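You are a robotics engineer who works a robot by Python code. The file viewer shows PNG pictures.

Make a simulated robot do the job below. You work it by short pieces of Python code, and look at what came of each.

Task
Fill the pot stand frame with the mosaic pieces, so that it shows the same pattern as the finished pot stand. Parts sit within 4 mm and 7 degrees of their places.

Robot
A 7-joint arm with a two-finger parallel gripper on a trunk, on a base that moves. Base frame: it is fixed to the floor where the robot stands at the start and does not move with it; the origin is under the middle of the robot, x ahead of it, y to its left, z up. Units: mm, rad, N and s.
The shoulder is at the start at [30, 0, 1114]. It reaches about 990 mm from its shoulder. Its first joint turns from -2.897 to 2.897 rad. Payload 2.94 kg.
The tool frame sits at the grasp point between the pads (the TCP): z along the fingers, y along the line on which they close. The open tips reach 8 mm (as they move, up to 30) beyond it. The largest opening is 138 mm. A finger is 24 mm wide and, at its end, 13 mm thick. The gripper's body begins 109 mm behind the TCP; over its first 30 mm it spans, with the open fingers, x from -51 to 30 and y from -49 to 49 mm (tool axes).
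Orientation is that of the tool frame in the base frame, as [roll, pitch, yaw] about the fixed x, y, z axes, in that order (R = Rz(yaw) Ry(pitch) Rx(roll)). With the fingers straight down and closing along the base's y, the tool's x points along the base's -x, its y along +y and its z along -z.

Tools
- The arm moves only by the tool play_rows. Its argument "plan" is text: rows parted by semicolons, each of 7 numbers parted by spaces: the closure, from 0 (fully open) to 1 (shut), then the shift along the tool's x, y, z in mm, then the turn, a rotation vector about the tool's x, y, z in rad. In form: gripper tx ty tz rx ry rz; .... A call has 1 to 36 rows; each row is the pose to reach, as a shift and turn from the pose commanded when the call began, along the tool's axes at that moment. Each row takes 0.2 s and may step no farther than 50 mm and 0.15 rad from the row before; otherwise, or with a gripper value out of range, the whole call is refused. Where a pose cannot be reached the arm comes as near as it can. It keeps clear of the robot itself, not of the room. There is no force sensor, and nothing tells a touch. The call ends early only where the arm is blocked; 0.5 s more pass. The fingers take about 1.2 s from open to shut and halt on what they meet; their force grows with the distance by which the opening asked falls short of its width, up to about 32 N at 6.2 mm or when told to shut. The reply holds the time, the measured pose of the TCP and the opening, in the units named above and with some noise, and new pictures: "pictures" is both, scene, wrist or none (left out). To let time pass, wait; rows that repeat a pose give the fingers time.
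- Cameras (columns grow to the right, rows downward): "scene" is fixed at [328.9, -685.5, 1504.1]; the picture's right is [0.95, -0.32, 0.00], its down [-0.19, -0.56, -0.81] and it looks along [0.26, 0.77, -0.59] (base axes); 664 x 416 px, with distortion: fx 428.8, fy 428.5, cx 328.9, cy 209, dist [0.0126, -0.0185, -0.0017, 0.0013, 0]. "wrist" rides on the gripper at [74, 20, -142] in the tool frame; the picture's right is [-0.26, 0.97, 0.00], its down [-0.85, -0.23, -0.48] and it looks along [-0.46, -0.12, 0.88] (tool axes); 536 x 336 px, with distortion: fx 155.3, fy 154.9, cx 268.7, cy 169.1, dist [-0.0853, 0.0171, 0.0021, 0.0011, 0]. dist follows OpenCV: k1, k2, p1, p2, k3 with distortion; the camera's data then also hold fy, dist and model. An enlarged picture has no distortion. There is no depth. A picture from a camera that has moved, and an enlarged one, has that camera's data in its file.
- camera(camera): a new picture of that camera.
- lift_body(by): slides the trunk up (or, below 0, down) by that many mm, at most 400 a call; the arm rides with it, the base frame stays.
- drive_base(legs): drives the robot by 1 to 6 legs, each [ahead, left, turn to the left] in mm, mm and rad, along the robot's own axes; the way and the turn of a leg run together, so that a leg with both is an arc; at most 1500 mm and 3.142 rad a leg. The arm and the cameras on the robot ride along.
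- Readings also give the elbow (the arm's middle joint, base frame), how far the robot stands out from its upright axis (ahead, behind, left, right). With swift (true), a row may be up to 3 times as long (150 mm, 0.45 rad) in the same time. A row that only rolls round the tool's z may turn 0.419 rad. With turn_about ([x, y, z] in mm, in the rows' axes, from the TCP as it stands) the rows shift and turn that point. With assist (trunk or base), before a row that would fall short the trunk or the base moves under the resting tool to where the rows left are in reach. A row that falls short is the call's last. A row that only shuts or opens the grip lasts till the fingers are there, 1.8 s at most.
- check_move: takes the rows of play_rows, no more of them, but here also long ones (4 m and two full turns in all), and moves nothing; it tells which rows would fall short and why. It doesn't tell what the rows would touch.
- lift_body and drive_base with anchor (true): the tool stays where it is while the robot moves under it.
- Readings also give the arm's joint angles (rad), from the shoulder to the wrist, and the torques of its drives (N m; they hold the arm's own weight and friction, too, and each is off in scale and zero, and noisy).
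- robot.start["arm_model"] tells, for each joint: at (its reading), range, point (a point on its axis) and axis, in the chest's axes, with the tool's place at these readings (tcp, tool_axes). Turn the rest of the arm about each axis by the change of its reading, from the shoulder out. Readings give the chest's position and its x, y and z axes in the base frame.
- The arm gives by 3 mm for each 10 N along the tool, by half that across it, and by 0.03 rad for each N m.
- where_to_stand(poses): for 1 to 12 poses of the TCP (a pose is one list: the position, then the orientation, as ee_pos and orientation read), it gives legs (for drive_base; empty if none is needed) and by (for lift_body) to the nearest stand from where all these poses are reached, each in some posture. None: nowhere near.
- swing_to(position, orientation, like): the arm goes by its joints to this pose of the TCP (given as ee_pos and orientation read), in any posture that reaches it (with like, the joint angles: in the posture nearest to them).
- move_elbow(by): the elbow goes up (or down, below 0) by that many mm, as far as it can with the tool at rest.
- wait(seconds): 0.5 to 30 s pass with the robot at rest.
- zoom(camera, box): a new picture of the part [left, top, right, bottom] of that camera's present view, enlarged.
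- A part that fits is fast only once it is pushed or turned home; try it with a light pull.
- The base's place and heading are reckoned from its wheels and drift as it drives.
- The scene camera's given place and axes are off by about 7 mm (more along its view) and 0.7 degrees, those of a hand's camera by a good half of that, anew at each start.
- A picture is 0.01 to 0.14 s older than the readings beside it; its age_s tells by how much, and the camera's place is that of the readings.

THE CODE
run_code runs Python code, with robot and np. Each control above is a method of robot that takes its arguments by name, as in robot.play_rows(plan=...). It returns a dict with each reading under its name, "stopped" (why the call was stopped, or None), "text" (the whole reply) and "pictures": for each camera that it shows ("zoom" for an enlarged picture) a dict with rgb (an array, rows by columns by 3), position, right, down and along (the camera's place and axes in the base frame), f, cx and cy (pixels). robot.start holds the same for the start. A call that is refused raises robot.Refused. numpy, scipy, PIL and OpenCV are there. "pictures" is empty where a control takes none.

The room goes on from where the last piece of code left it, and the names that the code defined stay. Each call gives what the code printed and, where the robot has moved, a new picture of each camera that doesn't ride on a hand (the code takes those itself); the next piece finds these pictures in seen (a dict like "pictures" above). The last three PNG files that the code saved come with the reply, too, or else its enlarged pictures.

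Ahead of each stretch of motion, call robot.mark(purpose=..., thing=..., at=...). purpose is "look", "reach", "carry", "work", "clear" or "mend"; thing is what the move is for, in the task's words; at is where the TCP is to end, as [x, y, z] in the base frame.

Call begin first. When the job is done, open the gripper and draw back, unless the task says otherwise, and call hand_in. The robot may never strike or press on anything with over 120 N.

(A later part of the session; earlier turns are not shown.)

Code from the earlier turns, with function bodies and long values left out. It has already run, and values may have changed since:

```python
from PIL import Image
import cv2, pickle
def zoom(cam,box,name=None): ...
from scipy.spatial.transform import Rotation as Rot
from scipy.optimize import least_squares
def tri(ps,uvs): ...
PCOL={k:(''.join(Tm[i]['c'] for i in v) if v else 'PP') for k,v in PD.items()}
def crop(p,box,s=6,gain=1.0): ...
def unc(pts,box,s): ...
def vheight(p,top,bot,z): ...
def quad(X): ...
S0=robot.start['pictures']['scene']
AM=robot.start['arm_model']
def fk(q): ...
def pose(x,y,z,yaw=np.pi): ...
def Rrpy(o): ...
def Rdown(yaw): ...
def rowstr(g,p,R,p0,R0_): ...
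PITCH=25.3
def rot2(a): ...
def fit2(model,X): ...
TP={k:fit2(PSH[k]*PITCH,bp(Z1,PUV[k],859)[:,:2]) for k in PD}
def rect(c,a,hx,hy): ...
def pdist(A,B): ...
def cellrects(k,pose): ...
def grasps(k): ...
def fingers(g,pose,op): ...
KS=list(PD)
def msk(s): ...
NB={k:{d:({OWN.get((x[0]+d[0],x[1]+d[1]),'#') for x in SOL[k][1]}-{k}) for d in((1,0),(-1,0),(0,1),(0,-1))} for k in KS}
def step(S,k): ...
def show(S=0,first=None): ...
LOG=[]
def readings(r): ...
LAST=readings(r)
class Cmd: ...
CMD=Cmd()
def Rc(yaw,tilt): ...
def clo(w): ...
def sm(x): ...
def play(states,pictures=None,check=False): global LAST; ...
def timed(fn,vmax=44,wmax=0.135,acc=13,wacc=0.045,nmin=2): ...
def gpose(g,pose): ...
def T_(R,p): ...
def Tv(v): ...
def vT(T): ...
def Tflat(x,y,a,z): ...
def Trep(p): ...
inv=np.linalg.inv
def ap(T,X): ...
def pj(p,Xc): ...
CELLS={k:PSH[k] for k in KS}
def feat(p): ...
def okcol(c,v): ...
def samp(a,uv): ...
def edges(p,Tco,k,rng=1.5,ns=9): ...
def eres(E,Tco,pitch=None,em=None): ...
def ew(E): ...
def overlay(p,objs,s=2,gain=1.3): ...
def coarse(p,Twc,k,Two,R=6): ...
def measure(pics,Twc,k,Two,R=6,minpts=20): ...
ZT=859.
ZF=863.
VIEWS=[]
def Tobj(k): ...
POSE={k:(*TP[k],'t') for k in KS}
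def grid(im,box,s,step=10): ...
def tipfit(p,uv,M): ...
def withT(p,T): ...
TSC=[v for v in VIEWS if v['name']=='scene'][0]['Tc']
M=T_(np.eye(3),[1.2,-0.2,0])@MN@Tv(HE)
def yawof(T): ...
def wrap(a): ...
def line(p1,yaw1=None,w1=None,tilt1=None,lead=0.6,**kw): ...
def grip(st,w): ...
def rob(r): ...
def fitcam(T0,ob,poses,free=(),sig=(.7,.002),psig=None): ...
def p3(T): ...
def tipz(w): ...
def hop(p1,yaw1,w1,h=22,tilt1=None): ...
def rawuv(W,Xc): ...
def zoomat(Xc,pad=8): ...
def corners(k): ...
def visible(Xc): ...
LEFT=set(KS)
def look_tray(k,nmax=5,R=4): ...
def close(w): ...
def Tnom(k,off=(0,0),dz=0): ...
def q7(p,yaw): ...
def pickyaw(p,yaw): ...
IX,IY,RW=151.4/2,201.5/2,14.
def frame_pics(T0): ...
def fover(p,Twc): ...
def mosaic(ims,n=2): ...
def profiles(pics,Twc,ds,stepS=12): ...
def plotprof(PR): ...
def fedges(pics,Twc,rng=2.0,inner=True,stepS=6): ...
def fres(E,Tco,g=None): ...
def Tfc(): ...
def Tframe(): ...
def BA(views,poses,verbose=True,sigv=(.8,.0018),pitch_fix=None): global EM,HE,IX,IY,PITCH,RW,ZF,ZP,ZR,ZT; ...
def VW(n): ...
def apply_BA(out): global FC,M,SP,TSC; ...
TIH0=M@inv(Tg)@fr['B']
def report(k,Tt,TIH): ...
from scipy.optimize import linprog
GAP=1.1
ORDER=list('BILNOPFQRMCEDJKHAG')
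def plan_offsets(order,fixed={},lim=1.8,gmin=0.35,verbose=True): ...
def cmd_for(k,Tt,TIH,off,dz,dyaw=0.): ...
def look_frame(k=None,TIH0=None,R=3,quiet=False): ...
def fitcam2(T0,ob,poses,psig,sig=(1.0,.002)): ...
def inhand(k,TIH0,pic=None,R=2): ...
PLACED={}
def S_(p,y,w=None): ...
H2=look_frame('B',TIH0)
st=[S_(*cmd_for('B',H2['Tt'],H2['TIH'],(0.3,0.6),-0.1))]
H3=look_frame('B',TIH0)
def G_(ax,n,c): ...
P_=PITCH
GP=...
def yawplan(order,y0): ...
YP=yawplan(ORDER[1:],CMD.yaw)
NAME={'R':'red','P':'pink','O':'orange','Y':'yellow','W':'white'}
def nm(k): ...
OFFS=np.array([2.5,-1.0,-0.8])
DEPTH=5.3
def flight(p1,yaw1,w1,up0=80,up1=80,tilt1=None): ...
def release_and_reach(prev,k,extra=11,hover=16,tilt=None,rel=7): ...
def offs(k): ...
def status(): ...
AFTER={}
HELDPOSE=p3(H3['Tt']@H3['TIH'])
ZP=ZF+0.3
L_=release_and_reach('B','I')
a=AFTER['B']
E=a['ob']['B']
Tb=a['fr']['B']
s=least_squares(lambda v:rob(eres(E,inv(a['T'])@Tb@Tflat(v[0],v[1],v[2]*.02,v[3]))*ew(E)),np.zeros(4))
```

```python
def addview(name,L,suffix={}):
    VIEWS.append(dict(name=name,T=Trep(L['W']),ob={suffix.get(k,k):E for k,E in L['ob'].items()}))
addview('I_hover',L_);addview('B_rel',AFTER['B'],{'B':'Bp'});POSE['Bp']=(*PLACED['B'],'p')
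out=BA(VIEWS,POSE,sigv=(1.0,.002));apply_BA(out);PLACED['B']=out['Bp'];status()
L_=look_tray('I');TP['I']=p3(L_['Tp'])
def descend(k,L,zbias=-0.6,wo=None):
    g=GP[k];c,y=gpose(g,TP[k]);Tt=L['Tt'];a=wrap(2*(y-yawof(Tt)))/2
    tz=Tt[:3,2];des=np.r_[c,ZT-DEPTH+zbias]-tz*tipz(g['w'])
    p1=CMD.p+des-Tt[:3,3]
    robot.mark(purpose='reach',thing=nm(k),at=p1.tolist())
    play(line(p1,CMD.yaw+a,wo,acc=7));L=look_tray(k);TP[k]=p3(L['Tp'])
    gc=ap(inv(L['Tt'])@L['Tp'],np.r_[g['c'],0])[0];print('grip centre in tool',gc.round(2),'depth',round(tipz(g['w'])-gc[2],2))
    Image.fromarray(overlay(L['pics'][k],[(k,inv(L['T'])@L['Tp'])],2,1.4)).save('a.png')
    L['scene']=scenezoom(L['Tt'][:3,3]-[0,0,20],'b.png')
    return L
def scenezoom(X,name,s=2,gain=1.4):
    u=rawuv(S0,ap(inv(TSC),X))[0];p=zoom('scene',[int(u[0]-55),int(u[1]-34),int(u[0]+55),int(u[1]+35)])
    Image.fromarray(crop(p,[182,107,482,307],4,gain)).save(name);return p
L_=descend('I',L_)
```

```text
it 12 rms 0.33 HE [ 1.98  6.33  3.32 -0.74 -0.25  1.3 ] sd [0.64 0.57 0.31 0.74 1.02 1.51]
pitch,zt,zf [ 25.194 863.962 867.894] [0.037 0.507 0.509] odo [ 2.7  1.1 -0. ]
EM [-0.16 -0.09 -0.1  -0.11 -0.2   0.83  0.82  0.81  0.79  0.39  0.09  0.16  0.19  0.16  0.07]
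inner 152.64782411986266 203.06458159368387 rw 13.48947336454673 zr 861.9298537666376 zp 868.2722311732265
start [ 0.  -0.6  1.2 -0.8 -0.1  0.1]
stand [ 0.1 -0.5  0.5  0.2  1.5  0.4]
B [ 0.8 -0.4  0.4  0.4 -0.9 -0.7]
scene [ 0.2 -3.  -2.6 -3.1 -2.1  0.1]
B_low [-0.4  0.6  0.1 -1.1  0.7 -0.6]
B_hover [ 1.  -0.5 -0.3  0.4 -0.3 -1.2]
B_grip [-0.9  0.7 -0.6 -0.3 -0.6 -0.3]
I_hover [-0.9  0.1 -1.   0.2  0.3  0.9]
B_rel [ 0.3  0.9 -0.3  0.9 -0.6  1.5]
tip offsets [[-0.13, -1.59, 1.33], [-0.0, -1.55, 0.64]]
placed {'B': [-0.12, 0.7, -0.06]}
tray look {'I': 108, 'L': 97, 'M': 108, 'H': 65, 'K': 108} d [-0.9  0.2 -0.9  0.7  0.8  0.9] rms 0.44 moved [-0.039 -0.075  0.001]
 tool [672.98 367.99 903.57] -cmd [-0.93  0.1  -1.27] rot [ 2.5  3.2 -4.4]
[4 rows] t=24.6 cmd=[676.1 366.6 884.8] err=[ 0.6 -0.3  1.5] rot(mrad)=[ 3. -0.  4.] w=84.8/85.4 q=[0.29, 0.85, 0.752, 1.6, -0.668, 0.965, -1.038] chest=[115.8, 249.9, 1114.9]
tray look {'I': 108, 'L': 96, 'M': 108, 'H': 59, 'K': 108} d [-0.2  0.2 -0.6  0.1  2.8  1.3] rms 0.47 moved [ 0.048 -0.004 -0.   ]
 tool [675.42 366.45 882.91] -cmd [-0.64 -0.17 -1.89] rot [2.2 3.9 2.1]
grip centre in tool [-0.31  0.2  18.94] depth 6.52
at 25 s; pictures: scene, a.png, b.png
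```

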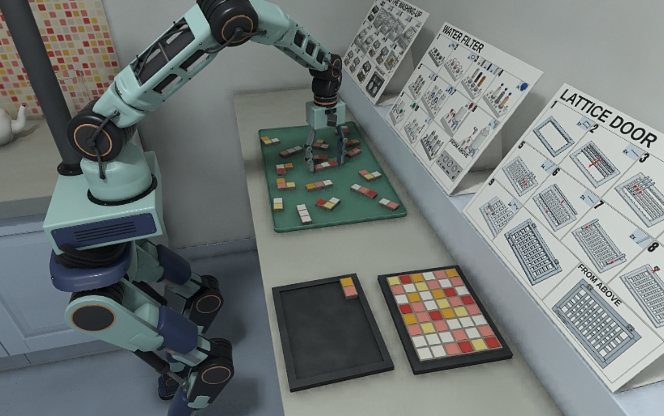

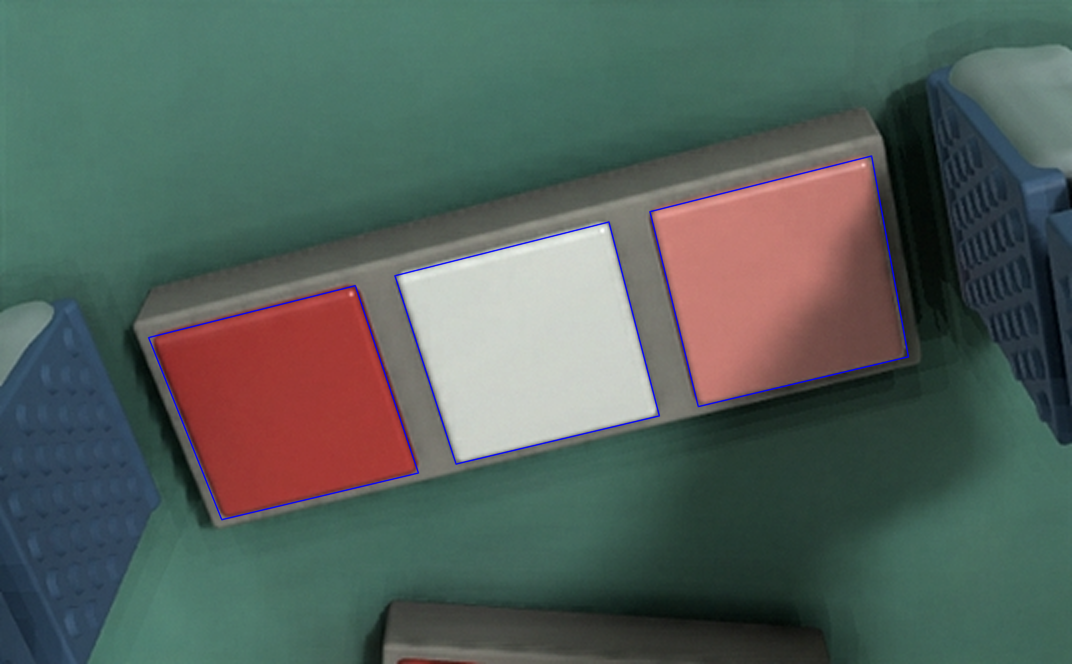

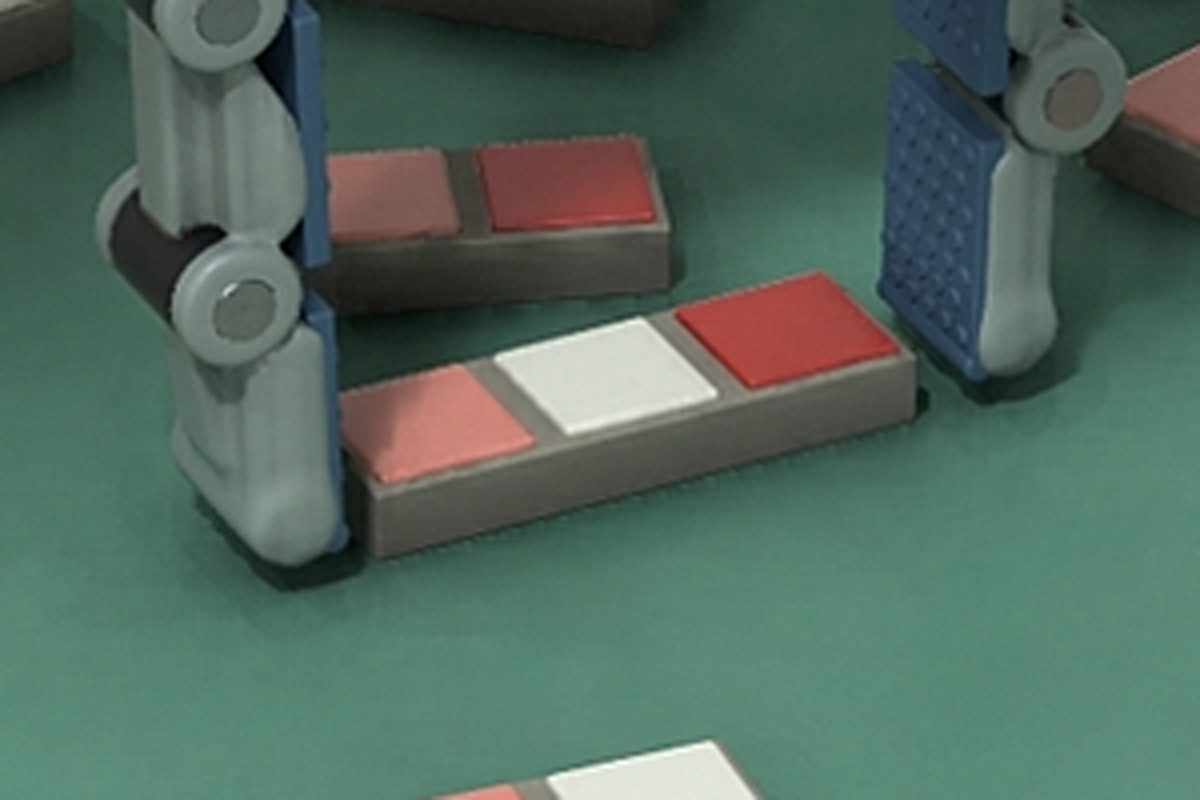

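```python
for a,b in(((72,300),(976,381)),((160,502),(878,292)),((926,75),(345,548))):
    X,e=tri([withT(L_['pics']['I'],L_['T']),withT(L_['scene'],TSC)],[unc([a],[0,0],2)[0],unc([b],[182,107],4)[0]]);print(ap(inv(L_['Tt']),X).round(2),np.round(e,2),tipz(84.8))
```

```text
[[ 12.05 -43.6   24.  ]] [0.38 0.38] 23.759755372200566
[[-11.52 -42.71  23.  ]] [0.07 0.07] 23.759755372200566
[[11.92 43.01 24.37]] [0.11 0.11] 23.759755372200566
at 25 s; pictures: none, as the robot has not moved
```

```python
DEPTH=5.1
HB=lambda: PITCH/2-GAP/2
def prects(k,pose): return [rect(pose[:2]+rot2(pose[2])@(c*PITCH),pose[2],HB(),HB()) for c in CELLS[k]]
def toframe(pose): return p3(inv(Tfc())@Tflat(*pose,0))
def clearance(k,pose,Tt=None,detail=False,w=None):
    """least gap of piece k at a world pose to rim and neighbours (and of the fingers, if Tt is given)"""
    A=prects(k,toframe(pose));X=np.vstack(A);d={'+x':IX-X[:,0].max(),'-x':IX+X[:,0].min(),'+y':IY-X[:,1].max(),'-y':IY+X[:,1].min()}
    if Tt is not None:
        t=toframe(p3(Tt));u=rot2(t[2])[:,1];w=GP[k]['w'] if w is None else w
        Fg=[rect(t[:2]+s*u*(w/2+8.5),t[2],12.7,8.5) for s in(-1,1)]
    for j in PLACED:
        if j==k: continue
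        B=prects(j,toframe(PLACED[j]))
        if np.linalg.norm(np.mean(B,(0,1))-X.mean(0))>115: continue
        d[j]=min(pdist(a,b) for a in A for b in B)
        if Tt is not None: d['f'+j]=min(pdist(a,b) for a in Fg for b in B)
    return {j:round(float(v),2) for j,v in d.items() if v<4} if detail else min(d.values())
DROP='CAG'
def best_insert(k,TIH,fin,cap=1.9):
    def cl(o):
        T=Tnom(k,o);return clearance(k,p3(T),None if k in DROP else T@inv(TIH))
    def cl2(o):
        T=Tnom(k,o);d=clearance(k,p3(T),None if k in DROP else T@inv(TIH),True)
        return sum(max(0,cap-v)**2 for v in d.values())+0.02*np.sum((np.array(o)-fin)**2)
    from scipy.optimize import minimize
    s=minimize(cl2,fin,method='Nelder-Mead',options=dict(initial_simplex=np.array([fin,fin+[1,0],fin+[0,1]]),xatol=0.05,fatol=1e-3))
    T=Tnom(k,s.x);return s.x,clearance(k,p3(T),None if k in DROP else T@inv(TIH),True)
def targets(k,TIH,lim=1.4):
    O=plan_offsets(ORDER,{j:offs(j)[:2] for j in PLACED},lim=lim,gmin=0.45,verbose=False)
    if O is None: O=plan_offsets(ORDER,{j:offs(j)[:2] for j in PLACED},lim=2.5,gmin=0.1,verbose=False)
    fin=O[k];ins,c=best_insert(k,TIH,fin)
    print('final',fin.round(2),clearance(k,p3(Tnom(k,fin)),detail=True),'insert',ins.round(2),c);return fin,ins
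def grip_and_carry(k,L,force=3.0,hover=14.,tilt=None):
    global TIH0,FIN,INS
    g=GP[k];gc=ap(inv(L['Tt'])@L['Tp'],np.r_[g['c'],0])[0];dep=tipz(g['w'])-gc[2]
    robot.mark(purpose='reach',thing=nm(k),at=CMD.p.tolist())
    if not(DEPTH-0.6<dep<DEPTH+0.8) or abs(gc[0])>1.2:
        play([S_(CMD.p+L['Tt'][:3,:3]@[gc[0],gc[1],DEPTH-dep],CMD.yaw,g['w']+5)])
    r=close(g['w']-force)
    L=look_tray(k);TIH0=inv(L['Tt'])@L['Tp'];gc=ap(TIH0,np.r_[g['c'],0])[0];GRIPS[k]=L
    print('gripped: centre',gc.round(2),'depth',round(tipz(g['w'])-gc[2],2),'width',r['gripper_width'])
    if abs(r['gripper_width']-g['w'])>1.8 or abs(gc[1])>0.8: print('GRIP?');Image.fromarray(overlay(L['pics'][k],[(k,inv(L['T'])@L['Tp'])],2,1.4)).save('a.png');return None
    LEFT.discard(k);FIN,INS=targets(k,TIH0)
    Td=Tnom(k,INS,hover+ZP-ZF)@inv(TIH0);y1=YP[k][1]+wrap(yawof(Td)-YP[k][1]);p1=Td[:3,3]-OFFS2
    t1=None
    if tilt: t1=Rot.from_matrix(Td[:3,:3]@Rdown(y1).T).as_rotvec()
    st=flight(p1,y1,CMD.w,85,70,t1);ck=play(st,check=True)
    if 'every row' not in ck: print(ck);return None
    robot.mark(purpose='carry',thing=nm(k),at=p1.tolist());play(st)
    H=look_frame(k,TIH0);H['tool']=H['Tt']
    Image.fromarray(overlay(H['pic'],[(k,inv(M)@H['TIH'])]+[(j,inv(H['T'])@H['fr'][j]) for j in H['fr'] if j!='#'],2,1.4)).save('a.png')
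    return H
GRIPS={};OFFS2=np.array([1.5,0.,-1.3])
H=grip_and_carry('I',L_)
```

```text
[1 rows] t=25.3 cmd=[675.8 366.9 886.2] err=[ 1.3 -1.1  0.8] rot(mrad)=[ 3. -0.  4.] w=78.7/79.4 q=[0.29, 0.848, 0.754, 1.595, -0.665, 0.97, -1.042] chest=[115.8, 249.8, 1114.9]
[1 rows] t=26.1 cmd=[675.8 366.9 886.2] err=[ 1.3 -1.1  1. ] rot(mrad)=[ 3. -0.  4.] w=74.9/71.4 q=[0.29, 0.846, 0.754, 1.597, -0.665, 0.97, -1.042] chest=[115.8, 249.8, 1114.9]
tray look {'I': 99, 'L': 97, 'M': 108, 'H': 53, 'K': 108} d [-0.5 -0.5  0.7  2.3  0.3  1.3] rms 0.47 moved [0.569 0.179 0.005]
 tool [676.22 366.09 884.98] -cmd [ 0.4  -0.81 -1.23] rot [0.5 3.4 2.5]
gripped: centre [-1.05  0.33 21.02] depth 4.45 width 74.9
final [-0.98  0.7 ] {'+y': 0.61, 'B': 1.93} insert [-0.99 -0.56] {'+y': 1.87, 'B': 1.95}
[19 rows] t=30.4 cmd=[ 531.8 -129.3  904.6] err=[ 0.7 -0.9  1.5] rot(mrad)=[-7.  2.  4.] w=74.9/71.4 q=[1.031, 0.702, 0.368, 1.595, -0.309, 0.901, -0.468] chest=[115.3, 249.1, 1114.1]
frame look {'#': 145, 'S': 862, 'B': 50} d [ 0.2  1.4 -0.6  0.5  0.7  2. ] rms 0.3 moved {}
 tool [ 533.93 -130.51  904.02] -cmd [ 2.08 -1.23 -0.56] rot [-3.6  2.8  2.2]
in hand 85 change [ 0.23 -0.03 -0.07  5.89  0.49  0.23] rms 0.46
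piece vs place [-0.4  -2.11 15.03] rot mrad [-6.7 -2.4  2.5]
at 30 s; pictures: scene, a.png
```

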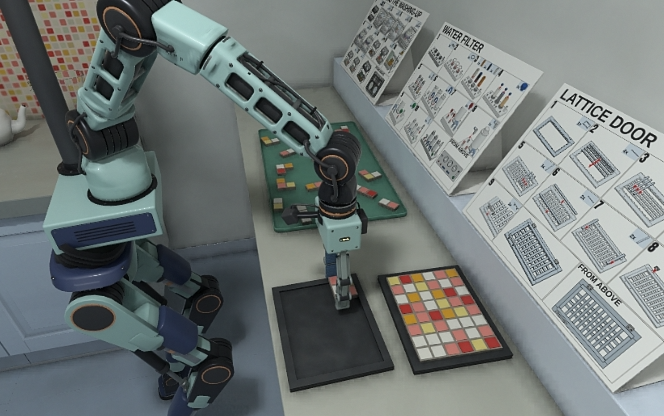

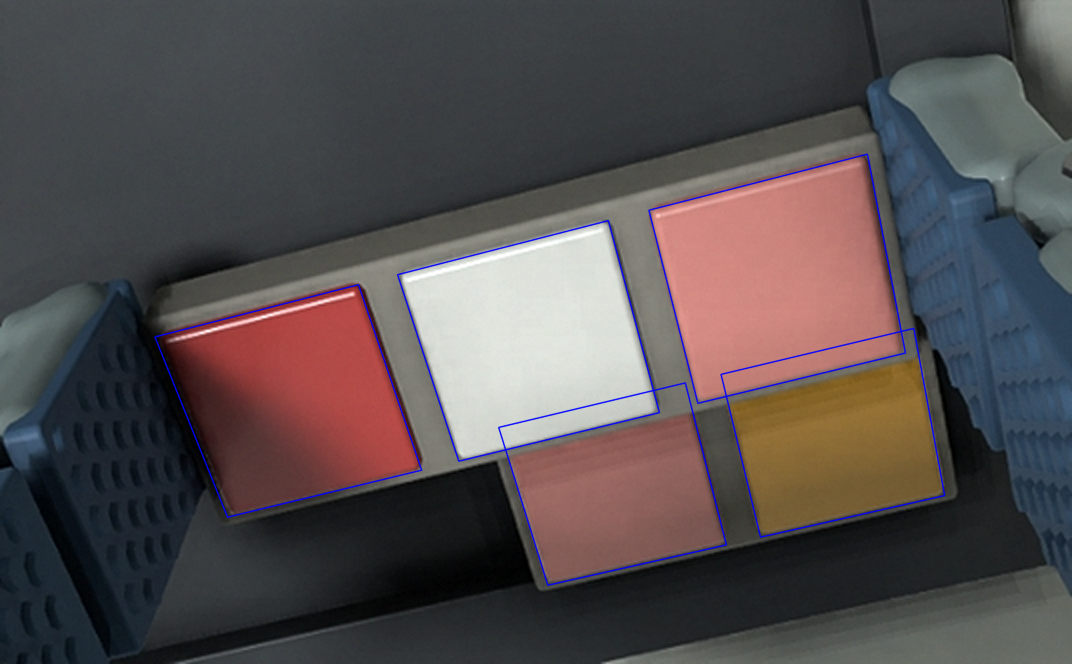

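```python
def showH(k,H,name='a.png'):
    Image.fromarray(overlay(H['pic'],[(k,inv(M)@H['TIH'])]+[(j,inv(H['T'])@H['fr'][j]) for j in H['fr'] if j!='#'],2,1.4)).save(name)
def lower(k,H,wps,scene=True):
    global HELDPOSE
    st=[S_(*cmd_for(k,H['Tt'],H['TIH'],o,z)) for o,z in wps]
    robot.mark(purpose='carry',thing=nm(k),at=st[-1][0].tolist());play(st)
    H=look_frame(k,TIH0);HELDPOSE=p3(H['Tt']@H['TIH'])
    print('asked',np.round(wps[-1][0],2),wps[-1][1],'got',(H['d']-[0,0,ZP-ZF]).round(2),'gaps',clearance(k,HELDPOSE,None if k in DROP else H['Tt'],True),'torque',LAST['joint torques'][:4])
    showH(k,H)
    if scene: scenezoom(H['Tt'][:3,3]-[0,0,22],'b.png')
    return H
def insert(k,H,zend=0.4): return lower(k,H,[(INS,12.3),(INS,8.5),(INS,4.5),((INS+FIN)/2,1.8),(FIN,zend)])
H=insert('I',H)
```

```text
[5 rows] t=31.6 cmd=[ 531.5 -126.4  890.3] err=[ 0.4 -1.6  1.3] rot(mrad)=[-2.  0. -2.] w=74.9/71.4 q=[1.028, 0.717, 0.36, 1.616, -0.311, 0.866, -0.457] chest=[115.3, 248.9, 1114.2]
frame look {'#': 146, 'S': 354, 'B': 72} d [ 0.5 -0.4  0.6  0.6 -0.5 -0.2] rms 0.29 moved {}
 tool [ 531.12 -127.52  889.69] -cmd [-0.4  -1.1  -0.65] rot [ 0.1  2.1 -0. ]
in hand 84 change [ 0.25  0.04 -0.13  2.77  0.92  1.43] rms 0.55
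piece vs place [-3.39  0.66  0.64] rot mrad [-2.4  0.3 -1.1]
asked [-0.98  0.7 ] 0.4 got [-3.39  0.66  0.26] gaps {'+y': 0.63} torque [-0.42, -16.02, 3.78, -5.43]
at 32 s; pictures: scene, a.png, b.png
```

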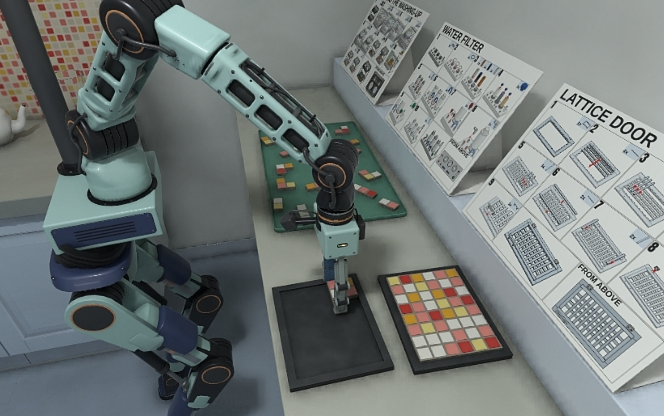

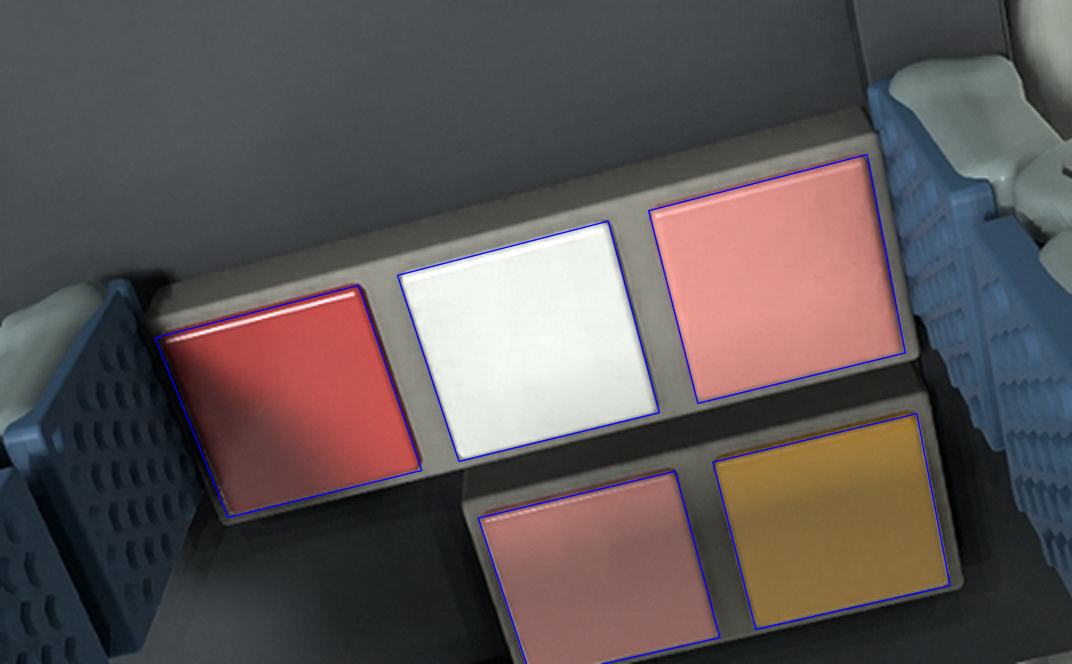

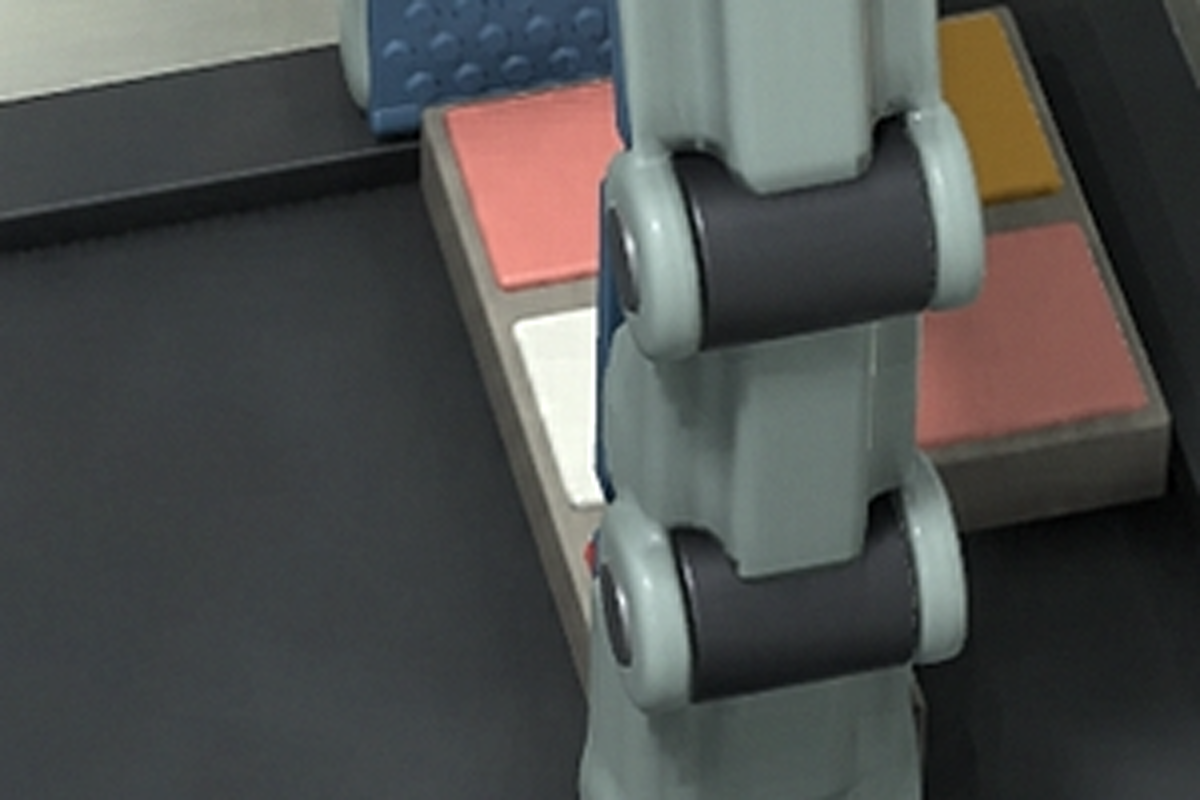

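```python
for l in LOG:
    p,R=fk(l['joint angles']);p=p+np.array(l['chest position']);Rcm=Rc(l['cy'],l['ct'])
    print(l['t'],l['cp'].round(1),round(np.degrees(l['cy'])),'ee',(np.array(l['ee_pos'])-l['cp']).round(1),'fk',(p-l['cp']).round(1),(Rot.from_matrix(R@Rcm.T).as_rotvec()*1e3).round(0),'vis',*( [(l['vis'][:3,3]-l['cp']).round(1),(Rot.from_matrix(l['vis'][:3,:3]@Rcm.T).as_rotvec()*1e3).round(0)] if 'vis' in l else ''),l['joint torques'])
print(H['W']['age_s'])
```

```text
6.9 [700.  571.9 930. ] 103 ee [ 3.1 -0.4  0.1] fk [ 0.2  1.5 -0.4] [-1.  3.  2.] vis [0.19, -21.1, 1.77, -7.16, 0.0, -0.11, 0.0]
8.7 [704.1 569.3 889.5] 103 ee [ 0.8 -1.2  1.1] fk [ 0.6 -0.8  0.4] [-2.  3. -0.] vis [-0.1, -20.79, 1.8, -7.24, 0.01, -0.03, -0.03]
11.3 [628.5 584.6 887.4] 103 ee [ 0.4 -0.5 -0.3] fk [0.4 0.8 1.3] [ 0. -0.  2.] vis [ 2.3 -2.   1.5] [-1. -1. -2.] [0.12, -18.66, 1.89, -6.88, 0.0, 0.0, -0.05]
12.1 [628.5 584.6 887.4] 103 ee [ 0.5 -0.5 -0.2] fk [ 0.7 -0.6  1.3] [-1.  1.  0.] vis [ 2.4 -2.   1.5] [-2. -1. -2.] [0.05, -18.96, 1.91, -6.61, 0.03, 0.04, -0.02]
16.8 [ 561.  -116.9  903.8] 175 ee [ 2.3 -0.7 -1.2] fk [0.9 0.6 0.4] [1. 1. 0.] vis [ 2.7  0.2 -1.8] [ 1.  2. -1.] [-0.02, -18.14, 2.41, -6.3, -0.04, -0.06, 0.03]
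18.3 [ 562.  -117.6  892.7] 175 ee [ 0.5 -1.2 -0.1] fk [0.7 0.  1.2] [0. 1. 0.] vis [ 2.3 -0.5 -0.9] [ 1.  2. -2.] [0.33, -18.29, 2.59, -6.25, 0.02, -0.08, -0.01]
18.7 [ 562.4 -116.8  891.6] 175 ee [ 1.  -0.9  0.2] fk [1.4 0.4 1.7] [-0. -1. -1.] vis [ 2.3 -0.4 -0.1] [ 1.  1. -3.] [0.5, -16.97, 2.75, -6.33, 0.12, 0.2, -0.07]
19.3 [ 562.4 -116.8  891.6] 175 ee [ 0.5 -0.8  0.1] fk [ 0.3 -0.1  1.4] [ 0. -0. -0.] vis [ 1.8 -0.3 -0.4] [ 2.  0. -3.] [-0.25, -17.37, 2.34, -6.38, -0.05, 0.07, 0.01]
23.5 [673.9 367.9 904.8] 278 ee [-1.6  1.2  1.3] fk [-0.8  1.5  1.7] [ 4. -1. -2.] vis [-0.9  0.1 -1.3] [ 2.  3. -4.] [0.2, -16.64, 5.35, -5.46, -0.04, -0.09, 0.01]
24.6 [676.1 366.6 884.8] 279 ee [ 0.6 -0.3  1.5] fk [-1.   1.1  0.2] [5. 1. 3.] vis [-0.6 -0.2 -1.9] [2. 4. 2.] [-0.22, -17.22, 5.18, -5.16, -0.11, -0.07, 0.03]
25.3 [675.8 366.9 886.2] 279 ee [ 1.3 -1.1  0.8] fk [0.4 1.1 1.4] [5. 0. 4.] vis [0.05, -16.86, 5.49, -5.44, 0.0, 0.0, 0.0]
26.1 [675.8 366.9 886.2] 279 ee [ 1.3 -1.1  1. ] fk [-0.1  1.   1.8] [ 4. -0.  5.] vis [ 0.4 -0.8 -1.2] [0. 3. 2.] [0.04, -17.07, 5.39, -5.27, -0.01, -0.02, 0.0]
30.4 [ 531.8 -129.3  904.6] 175 ee [ 0.7 -0.9  1.5] fk [ 0.4 -0.8  0.1] [-5.  3.  5.] vis [ 2.1 -1.2 -0.6] [-4.  3.  2.] [0.41, -17.51, 2.47, -6.22, -0.02, -0.1, -0.07]
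31.6 [ 531.5 -126.4  890.3] 175 ee [ 0.4 -1.6  1.3] fk [-1.4 -0.5  0. ] [-1.  1. -0.] vis [-0.4 -1.1 -0.6] [ 0.  2. -0.] [-0.42, -16.02, 3.78, -5.43, 0.63, 0.44, -0.01]
0.04
at 32 s; pictures: none, as the robot has not moved
```

```python
def jac(q,tip=32):
    T=np.eye(4);ax=[];pt=[]
    for i in range(7):
        a=np.array(AM['axis'][i],float);a/=np.linalg.norm(a);p=np.array(AM['point'][i],float)
        ax.append(T[:3,:3]@a);pt.append(ap(T,p)[0])
        Ri=Rot.from_rotvec(a*(q[i]-AM['at'][i])).as_matrix();T=T@T_(Ri,p-Ri@p)
    p,R=fk(q);p=p+R[:,2]*tip
    return np.array([np.cross(a,p-c) for a,c in zip(ax,pt)]).T/1000,np.array(ax).T
def force(l,l0):
    J,Jw=jac(l['joint angles']);dt=np.array(l['joint torques'])-np.array(l0['joint torques']);w=1/np.array([.15,.2,.15,.12,.05,.06,.03])
    F=-np.linalg.lstsq(J.T*w[:,None],dt*w,rcond=None)[0];return F,dt+J.T@F
print(force(LOG[-1],LOG[-2]));print(force(LOG[6],LOG[5]));print(force(LOG[7],LOG[5]));print(jac(LOG[-1]['joint angles'])[0].round(2))
```

```text
(array([-0.12341327, -2.89776079,  0.39051259]), array([ 0.33127585,  0.66819551,  0.19986469, -0.41290238,  0.06138815,  0.11465856,  0.06000252]))
(array([ 0.27766993, -0.39541185,  0.71385965]), array([ 0.23358664,  0.81172437,  0.17555853, -0.52111948,  0.05017952,  0.14725095, -0.05998773]))
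(array([ 0.04754081, -0.03755234,  0.7574695 ]), array([-0.58177751,  0.4960814 , -0.17940044, -0.37494998, -0.07220235,  0.13176908,  0.02000202]))
[[-0.38 -0.13  0.43 -0.32  0.12 -0.26  0.  ]
 [-0.38  0.22  0.38  0.39  0.2   0.16 -0.  ]
 [-0.   -0.52  0.09 -0.28 -0.    0.   -0.  ]]
at 32 s; pictures: none, as the robot has not moved
```

```python
H=lower('I',H,[(FIN+[0,-0.25],0.6)],scene=False)
```

```text
[1 rows] t=32.1 cmd=[ 533.9 -126.8  890.7] err=[-0.   0.2  0.9] rot(mrad)=[-2.  0. -1.] w=74.9/71.4 q=[1.021, 0.723, 0.36, 1.606, -0.312, 0.871, -0.456] chest=[115.1, 249.0, 1114.1]
frame look {'#': 148, 'S': 378, 'B': 72} d [-0.2 -0.4  0.7  0.7 -0.5  0.4] rms 0.31 moved {}
 tool [ 534.14 -127.75  889.76] -cmd [ 0.24 -0.9  -0.91] rot [-0.5  3.6 -0.2]
in hand 85 change [ 0.26  0.02 -0.1   2.15  0.51  1.33] rms 0.49
piece vs place [-0.41  0.68  0.73] rot mrad [-3.6  2.4 -0.3]
asked [-0.98  0.45] 0.6 got [-0.41  0.68  0.36] gaps {'+y': 0.62, 'B': 1.38} torque [-0.55, -16.34, 3.91, -5.53]
at 32 s; pictures: scene, a.png
```

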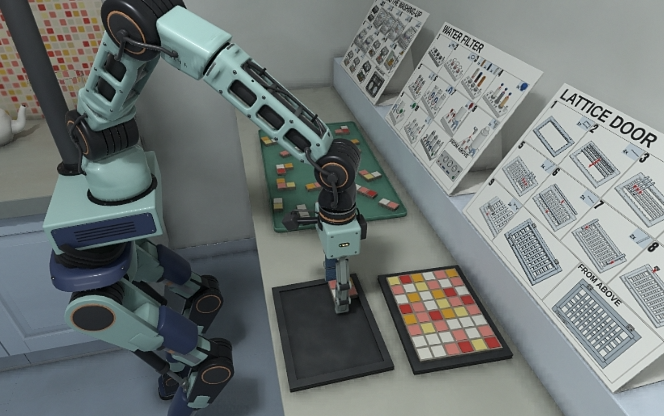

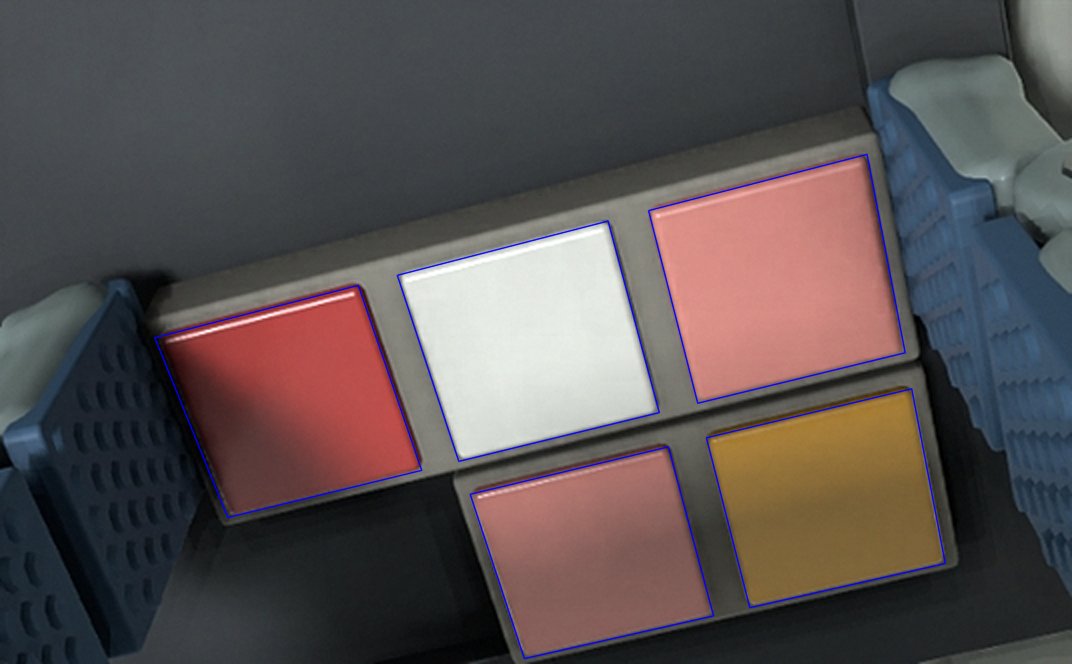

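```python
def rectify(p,Tco,x0,x1,y0,y1,z,res=0.04):
    gx,gy=np.meshgrid(np.arange(x0,x1,res),np.arange(y1,y0,-res));X=np.stack([gx,gy,np.full_like(gx,z)],-1)
    uv=pj(p,X@Tco[:3,:3].T+Tco[:3,3]).astype(np.float32);return cv2.remap(p['rgb'],uv[...,0],uv[...,1],cv2.INTER_CUBIC)
Tco=inv(M)@H['TIH']
im=rectify(H['pic'],Tco,-16,24,-16,22,-0.85);im=np.clip(im*1.7,0,255).astype(np.uint8)
for x in(-13,-12): cv2.line(im,(int((x+16)/0.04),0),(int((x+16)/0.04),300),(255,0,0),1)
for y in(-13,-12,12,13,14): cv2.line(im,(850,int((22-y)/0.04)),(1000,int((22-y)/0.04)),(255,0,0),1)
Image.fromarray(im).save('a.png')
pr=rectify(H['pic'],Tco,18,32,9,17,-0.85,0.1).astype(float).mean((1,2))[::-1];print([(round(9.1+i*.1,1),int(v)) for i,v in enumerate(pr)])
pr=rectify(H['pic'],Tco,18,32,-18,-9,-0.85,0.1).astype(float).mean((1,2))[::-1];print([(round(-17.9+i*.1,1),int(v)) for i,v in enumerate(pr)])
pr=rectify(H['pic'],Tco,44,58,9,17,-0.85,0.1).astype(float).mean((1,2))[::-1];print([(round(9.1+i*.1,1),int(v)) for i,v in enumerate(pr)])
print(force(LOG[-1],LOG[-3]),ap(inv(H['TIH'])@inv(H['Tt'])@H['fr']['B'],[[0,0,0],[PITCH,0,0]]))
```

```text
[(9.1, 149), (9.2, 149), (9.3, 149), (9.4, 149), (9.5, 148), (9.6, 148), (9.7, 148), (9.8, 148), (9.9, 148), (10.0, 148), (10.1, 148), (10.2, 148), (10.3, 148), (10.4, 147), (10.5, 145), (10.6, 139), (10.7, 128), (10.8, 112), (10.9, 95), (11.0, 82), (11.1, 75), (11.2, 75), (11.3, 77), (11.4, 79), (11.5, 80), (11.6, 80), (11.7, 75), (11.8, 64), (11.9, 49), (12.0, 35), (12.1, 24), (12.2, 20), (12.3, 20), (12.4, 22), (12.5, 24), (12.6, 28), (12.7, 33), (12.8, 41), (12.9, 49), (13.0, 57), (13.1, 63), (13.2, 67), (13.3, 70), (13.4, 71), (13.5, 72), (13.6, 71), (13.7, 71), (13.8, 70), (13.9, 69), (14.0, 70), (14.1, 72), (14.2, 73), (14.3, 69), (14.4, 60), (14.5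, 49), (14.6, 42), (14.7, 42), (14.8, 48), (14.9, 56), (15.0, 62), (15.1, 67), (15.2, 72), (15.3, 81), (15.4, 95), (15.5, 110), (15.6, 119), (15.7, 118), (15.8, 108), (15.9, 98), (16.0, 92), (16.1, 91), (16.2, 93), (16.3, 95), (16.4, 95), (16.5, 96), (16.6, 96), (16.7, 96), (16.8, 96), (16.9, 96), (17.0, 96)]
[(-17.9, 43), (-17.8, 43), (-17.7, 43), (-17.6, 42), (-17.5, 42), (-17.4, 42), (-17.3, 42), (-17.2, 42), (-17.1, 42), (-17.0, 42), (-16.9, 41), (-16.8, 41), (-16.7, 41), (-16.6, 41), (-16.5, 41), (-16.4, 41), (-16.3, 40), (-16.2, 40), (-16.1, 40), (-16.0, 40), (-15.9, 39), (-15.8, 39), (-15.7, 38), (-15.6, 37), (-15.5, 36), (-15.4, 36), (-15.3, 37), (-15.2, 40), (-15.1, 43), (-15.0, 45), (-14.9, 46), (-14.8, 46), (-14.7, 46), (-14.6, 46), (-14.5, 47), (-14.4, 47), (-14.3, 48), (-14.2, 48), (-14.1, 48), (-14.0, 48), (-13.9, 49), (-13.8, 49), (-13.7, 49), (-13.6, 49), (-13.5, 49), (-13.4, 50), (-13.3, 50), (-13.2, 50), (-13.1, 50), (-13.0, 51), (-12.9, 51), (-12.8, 51), (-12.7, 51), (-12.6, 51), (-12.5, 53), (-12.4, 59), (-12.3, 70), (-12.2, 82), (-12.1, 91), (-12.0, 97), (-11.9, 99), (-11.8, 101), (-11.7, 101), (-11.6, 100), (-11.5, 98), (-11.4, 96), (-11.3, 94), (-11.2, 93), (-11.1, 92), (-11.0, 92), (-10.9, 90), (-10.8, 89), (-10.7, 88), (-10.6, 93), (-10.5, 102), (-10.4, 116), (-10.3, 129), (-10.2, 140), (-10.1, 146), (-10.0, 150), (-9.9, 155), (-9.8, 165), (-9.7, 181), (-9.6, 194), (-9.5, 195), (-9.4, 184), (-9.3, 169), (-9.2, 161), (-9.1, 160), (-9.0, 162)]
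[(9.1, 58), (9.2, 58), (9.3, 58), (9.4, 58), (9.5, 58), (9.6, 58), (9.7, 57), (9.8, 57), (9.9, 57), (10.0, 57), (10.1, 57), (10.2, 56), (10.3, 56), (10.4, 55), (10.5, 56), (10.6, 56), (10.7, 57), (10.8, 55), (10.9, 52), (11.0, 48), (11.1, 45), (11.2, 43), (11.3, 44), (11.4, 45), (11.5, 49), (11.6, 52), (11.7, 53), (11.8, 47), (11.9, 34), (12.0, 20), (12.1, 10), (12.2, 5), (12.3, 6), (12.4, 8), (12.5, 9), (12.6, 9), (12.7, 9), (12.8, 9), (12.9, 11), (13.0, 12), (13.1, 14), (13.2, 14), (13.3, 14), (13.4, 14), (13.5, 14), (13.6, 14), (13.7, 14), (13.8, 14), (13.9, 14), (14.0, 14), (14.1, 14), (14.2, 15), (14.3, 16), (14.4, 17), (14.5, 17), (14.6, 17), (14.7, 17), (14.8, 17), (14.9, 17), (15.0, 17), (15.1, 17), (15.2, 17), (15.3, 17), (15.4, 17), (15.5, 17), (15.6, 18), (15.7, 18), (15.8, 19), (15.9, 20), (16.0, 20), (16.1, 20), (16.2, 20), (16.3, 21), (16.4, 22), (16.5, 22), (16.6, 22), (16.7, 22), (16.8, 22), (16.9, 22), (17.0, 22)]
(array([-0.99911024, -2.23895999,  1.01768541]), array([ 0.28437687,  0.28261272,  0.25506918, -0.13953753,  0.01348566,  0.04043127,  0.03996503])) [[25.21295139 25.3905993  -0.29406634]
 [ 0.01957997 25.39230693 -0.20401746]]
at 32 s; pictures: a.png
```

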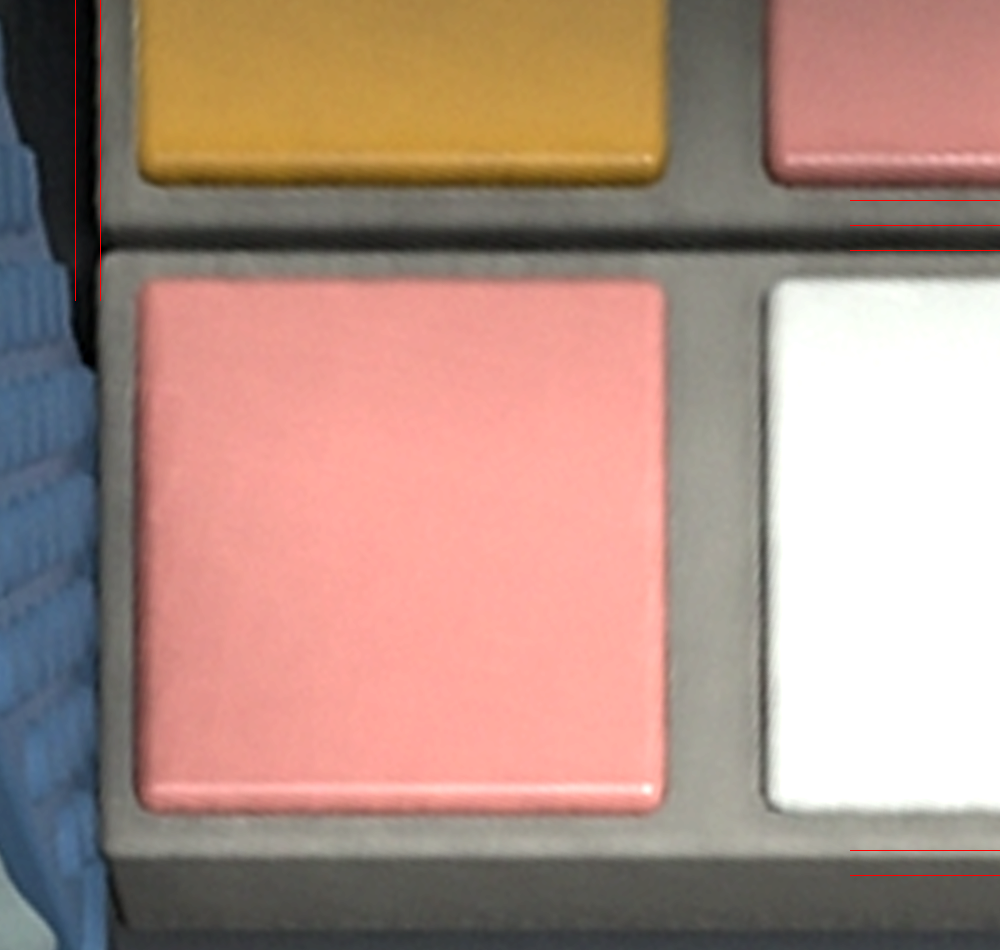

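```python
E=H['ob']['#'];rr=fres(E,inv(H['T'])@H['fr']['#'])
print([(s,kd,int(((E[:,4]==s)&(E[:,2]==kd)).sum()),round(float(np.median(rr[(E[:,4]==s)&(E[:,2]==kd)])),2)) for s in range(4) for kd in(0,1) if ((E[:,4]==s)&(E[:,2]==kd)).any()])
GAP=1.0;RIMGAP=0.85
for g in GP.values(): g['w']=g['n']*PITCH-GAP
import inspect
def IXp(): return 3*PITCH-GAP/2+RIMGAP
def IYp(): return 4*PITCH-GAP/2+RIMGAP
def clearance(k,pose,Tt=None,detail=False,w=None):
    A=prects(k,toframe(pose));X=np.vstack(A);d={'+x':IXp()-X[:,0].max(),'-x':IXp()+X[:,0].min(),'+y':IYp()-X[:,1].max(),'-y':IYp()+X[:,1].min()}
    if Tt is not None:
        t=toframe(p3(Tt));u=rot2(t[2])[:,1];w=GP[k]['w'] if w is None else w
        Fg=[rect(t[:2]+s*u*(w/2+8.5),t[2],12.5,8.5) for s in(-1,1)]
    for j in PLACED:
        if j==k: continue
        B=prects(j,toframe(PLACED[j]))
        if np.linalg.norm(np.mean(B,(0,1))-X.mean(0))>115: continue
        d[j]=min(pdist(a,b) for a in A for b in B)
        if Tt is not None: d['f'+j]=min(pdist(a,b) for a in Fg for b in B)
    return {j:round(float(v),2) for j,v in d.items() if v<4} if detail else min(d.values())
def plan_offsets(order,fixed={},lim=1.8,gmin=0.3,verbose=True):
    res={k:np.zeros(2) for k in KS}
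    for ax in(0,1):
        d=(1,0) if ax==0 else(0,1);dn=(-d[0],-d[1]);two=[]
        for n_,k in enumerate(order):
            if k in fixed: continue
            hi=[j for j in NB[k][d] if j=='#' or j in order[:n_]];lo=[j for j in NB[k][dn] if j=='#' or j in order[:n_]]
            if hi and lo: two.append((k,hi,lo))
        nv=18*2+1+len(two);A=[];b=[];ix={k:i for i,k in enumerate(KS)}
        def gapv(lo,hi):
            v=np.zeros(nv);c=RIMGAP if '#' in(lo,hi) else GAP
            if hi!='#': v[ix[hi]]+=1
            if lo!='#': v[ix[lo]]-=1
            return v,c
        for k in KS:
            for j in NB[k][d]:
                if k in fixed and (j in fixed or j=='#'): continue
                v,c=gapv(k,j);A.append(-v);b.append(c-(0.1 if j=='#' else gmin))
            if '#' in NB[k][dn] and k not in fixed: v,c=gapv('#',k);A.append(-v);b.append(c-0.1)
            for s in(1,-1): v=np.zeros(nv);v[ix[k]]=s;v[18+ix[k]]=-1;A.append(v);b.append(0)
        for q,(k,hi,lo) in enumerate(two):
            for h in hi:
                for l in lo:
                    v1,c1=gapv(k,h);v2,c2=gapv(l,k);v=-(v1+v2);v[37+q]=2;A.append(v);b.append(c1+c2)
            v=np.zeros(nv);v[36]=1;v[37+q]=-1;A.append(v);b.append(0)
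        c=np.zeros(nv);c[36]=-10;c[18:36]=0.08;c[37:]=[-(2 if k in DROP else 1) for k,_,_ in two]
        bd=[((fixed[k][ax],)*2 if k in fixed else(-lim,lim)) for k in KS]+[(0,None)]*18+[(0,1.8)]*(1+len(two))
        s=linprog(c,np.array(A),np.array(b),bounds=bd)
        if not s.success: print('LP failed',ax);return None
        for k in KS: res[k][ax]=s.x[ix[k]]
        if verbose: print('xy'[ax],{k:round(float(s.x[37+q]),2) for q,(k,_,_) in enumerate(two)})
    return res
def targets(k,TIH,lim=1.6):
    O=plan_offsets(ORDER,{j:offs(j)[:2] for j in PLACED},lim=lim,gmin=0.3,verbose=True)
    if O is None: O=plan_offsets(ORDER,{j:offs(j)[:2] for j in PLACED},lim=2.5,gmin=0.0,verbose=True)
    fin=O[k];ins,c=best_insert(k,TIH,fin,2.8)
    print('final',fin.round(2),clearance(k,p3(Tnom(k,fin)),detail=True),'insert',ins.round(2),c);return fin,ins
OFFS=np.array([1.0,-0.6,-1.2])
L_=release_and_reach('I','L')
L_=descend('L',L_,0.0)
```

```text
[(0, 0, 12, -0.04), (0, 1, 23, -0.01), (1, 0, 10, -0.03), (1, 1, 1, 0.52), (2, 0, 32, 0.01), (2, 1, 32, -0.01), (3, 0, 19, 0.04), (3, 1, 19, -0.04)]
[1 rows] t=32.9 cmd=[ 533.9 -126.8  890.7] err=[-0.9  0.   0.5] rot(mrad)=[-2.  0. -1.] w=81.1/81.6 q=[1.021, 0.721, 0.36, 1.607, -0.311, 0.871, -0.454] chest=[115.2, 249.1, 1114.1]
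released I shift [ 0.28 -0.04  1.44]
placed {'B': [-0.12, 0.7, -0.06], 'I': [-0.09, 0.67, 0.06]}
[17 rows] t=36.7 cmd=[623.8 275.5 904.8] err=[ 0.2 -0.7  1.3] rot(mrad)=[-2. -1. -1.] w=85.2/85.6 q=[0.068, 0.538, 0.155, 1.85, -0.113, 0.763, 1.667] chest=[115.4, 249.0, 1113.6]
tray look {'L': 76, 'J': 100, 'K': 104, 'M': 108, 'Q': 84} d [-0.6 -0.9  0.3 -2.5 -2.   0.4] rms 0.47 moved [0.073 0.034 0.001]
 tool [623.52 274.33 902.94] -cmd [-0.31 -1.15 -1.83] rot [-1.4  0.5 -1.4]
grip centre in tool [[ 0.58  1.43 38.98]]
[4 rows] t=37.8 cmd=[625.2 276.1 886.1] err=[-0.3  0.2  1.3] rot(mrad)=[-2. -3. -3.] w=85.2/85.6 q=[0.059, 0.572, 0.148, 1.85, -0.119, 0.726, 1.674] chest=[115.2, 249.1, 1113.6]
tray look {'L': 78, 'J': 107, 'K': 104, 'M': 108, 'Q': 79} d [ 1.1 -0.8 -0.1 -2.1 -1.  -2. ] rms 0.53 moved [-0.105 -0.055 -0.   ]
 tool [625.47 276.1  885.91] -cmd [ 0.24 -0.01 -0.22] rot [-0.9 -1.9 -2.7]
grip centre in tool [-1.18 -0.78 21.95] depth 3.49
at 38 s; pictures: scene, a.png, b.png
```

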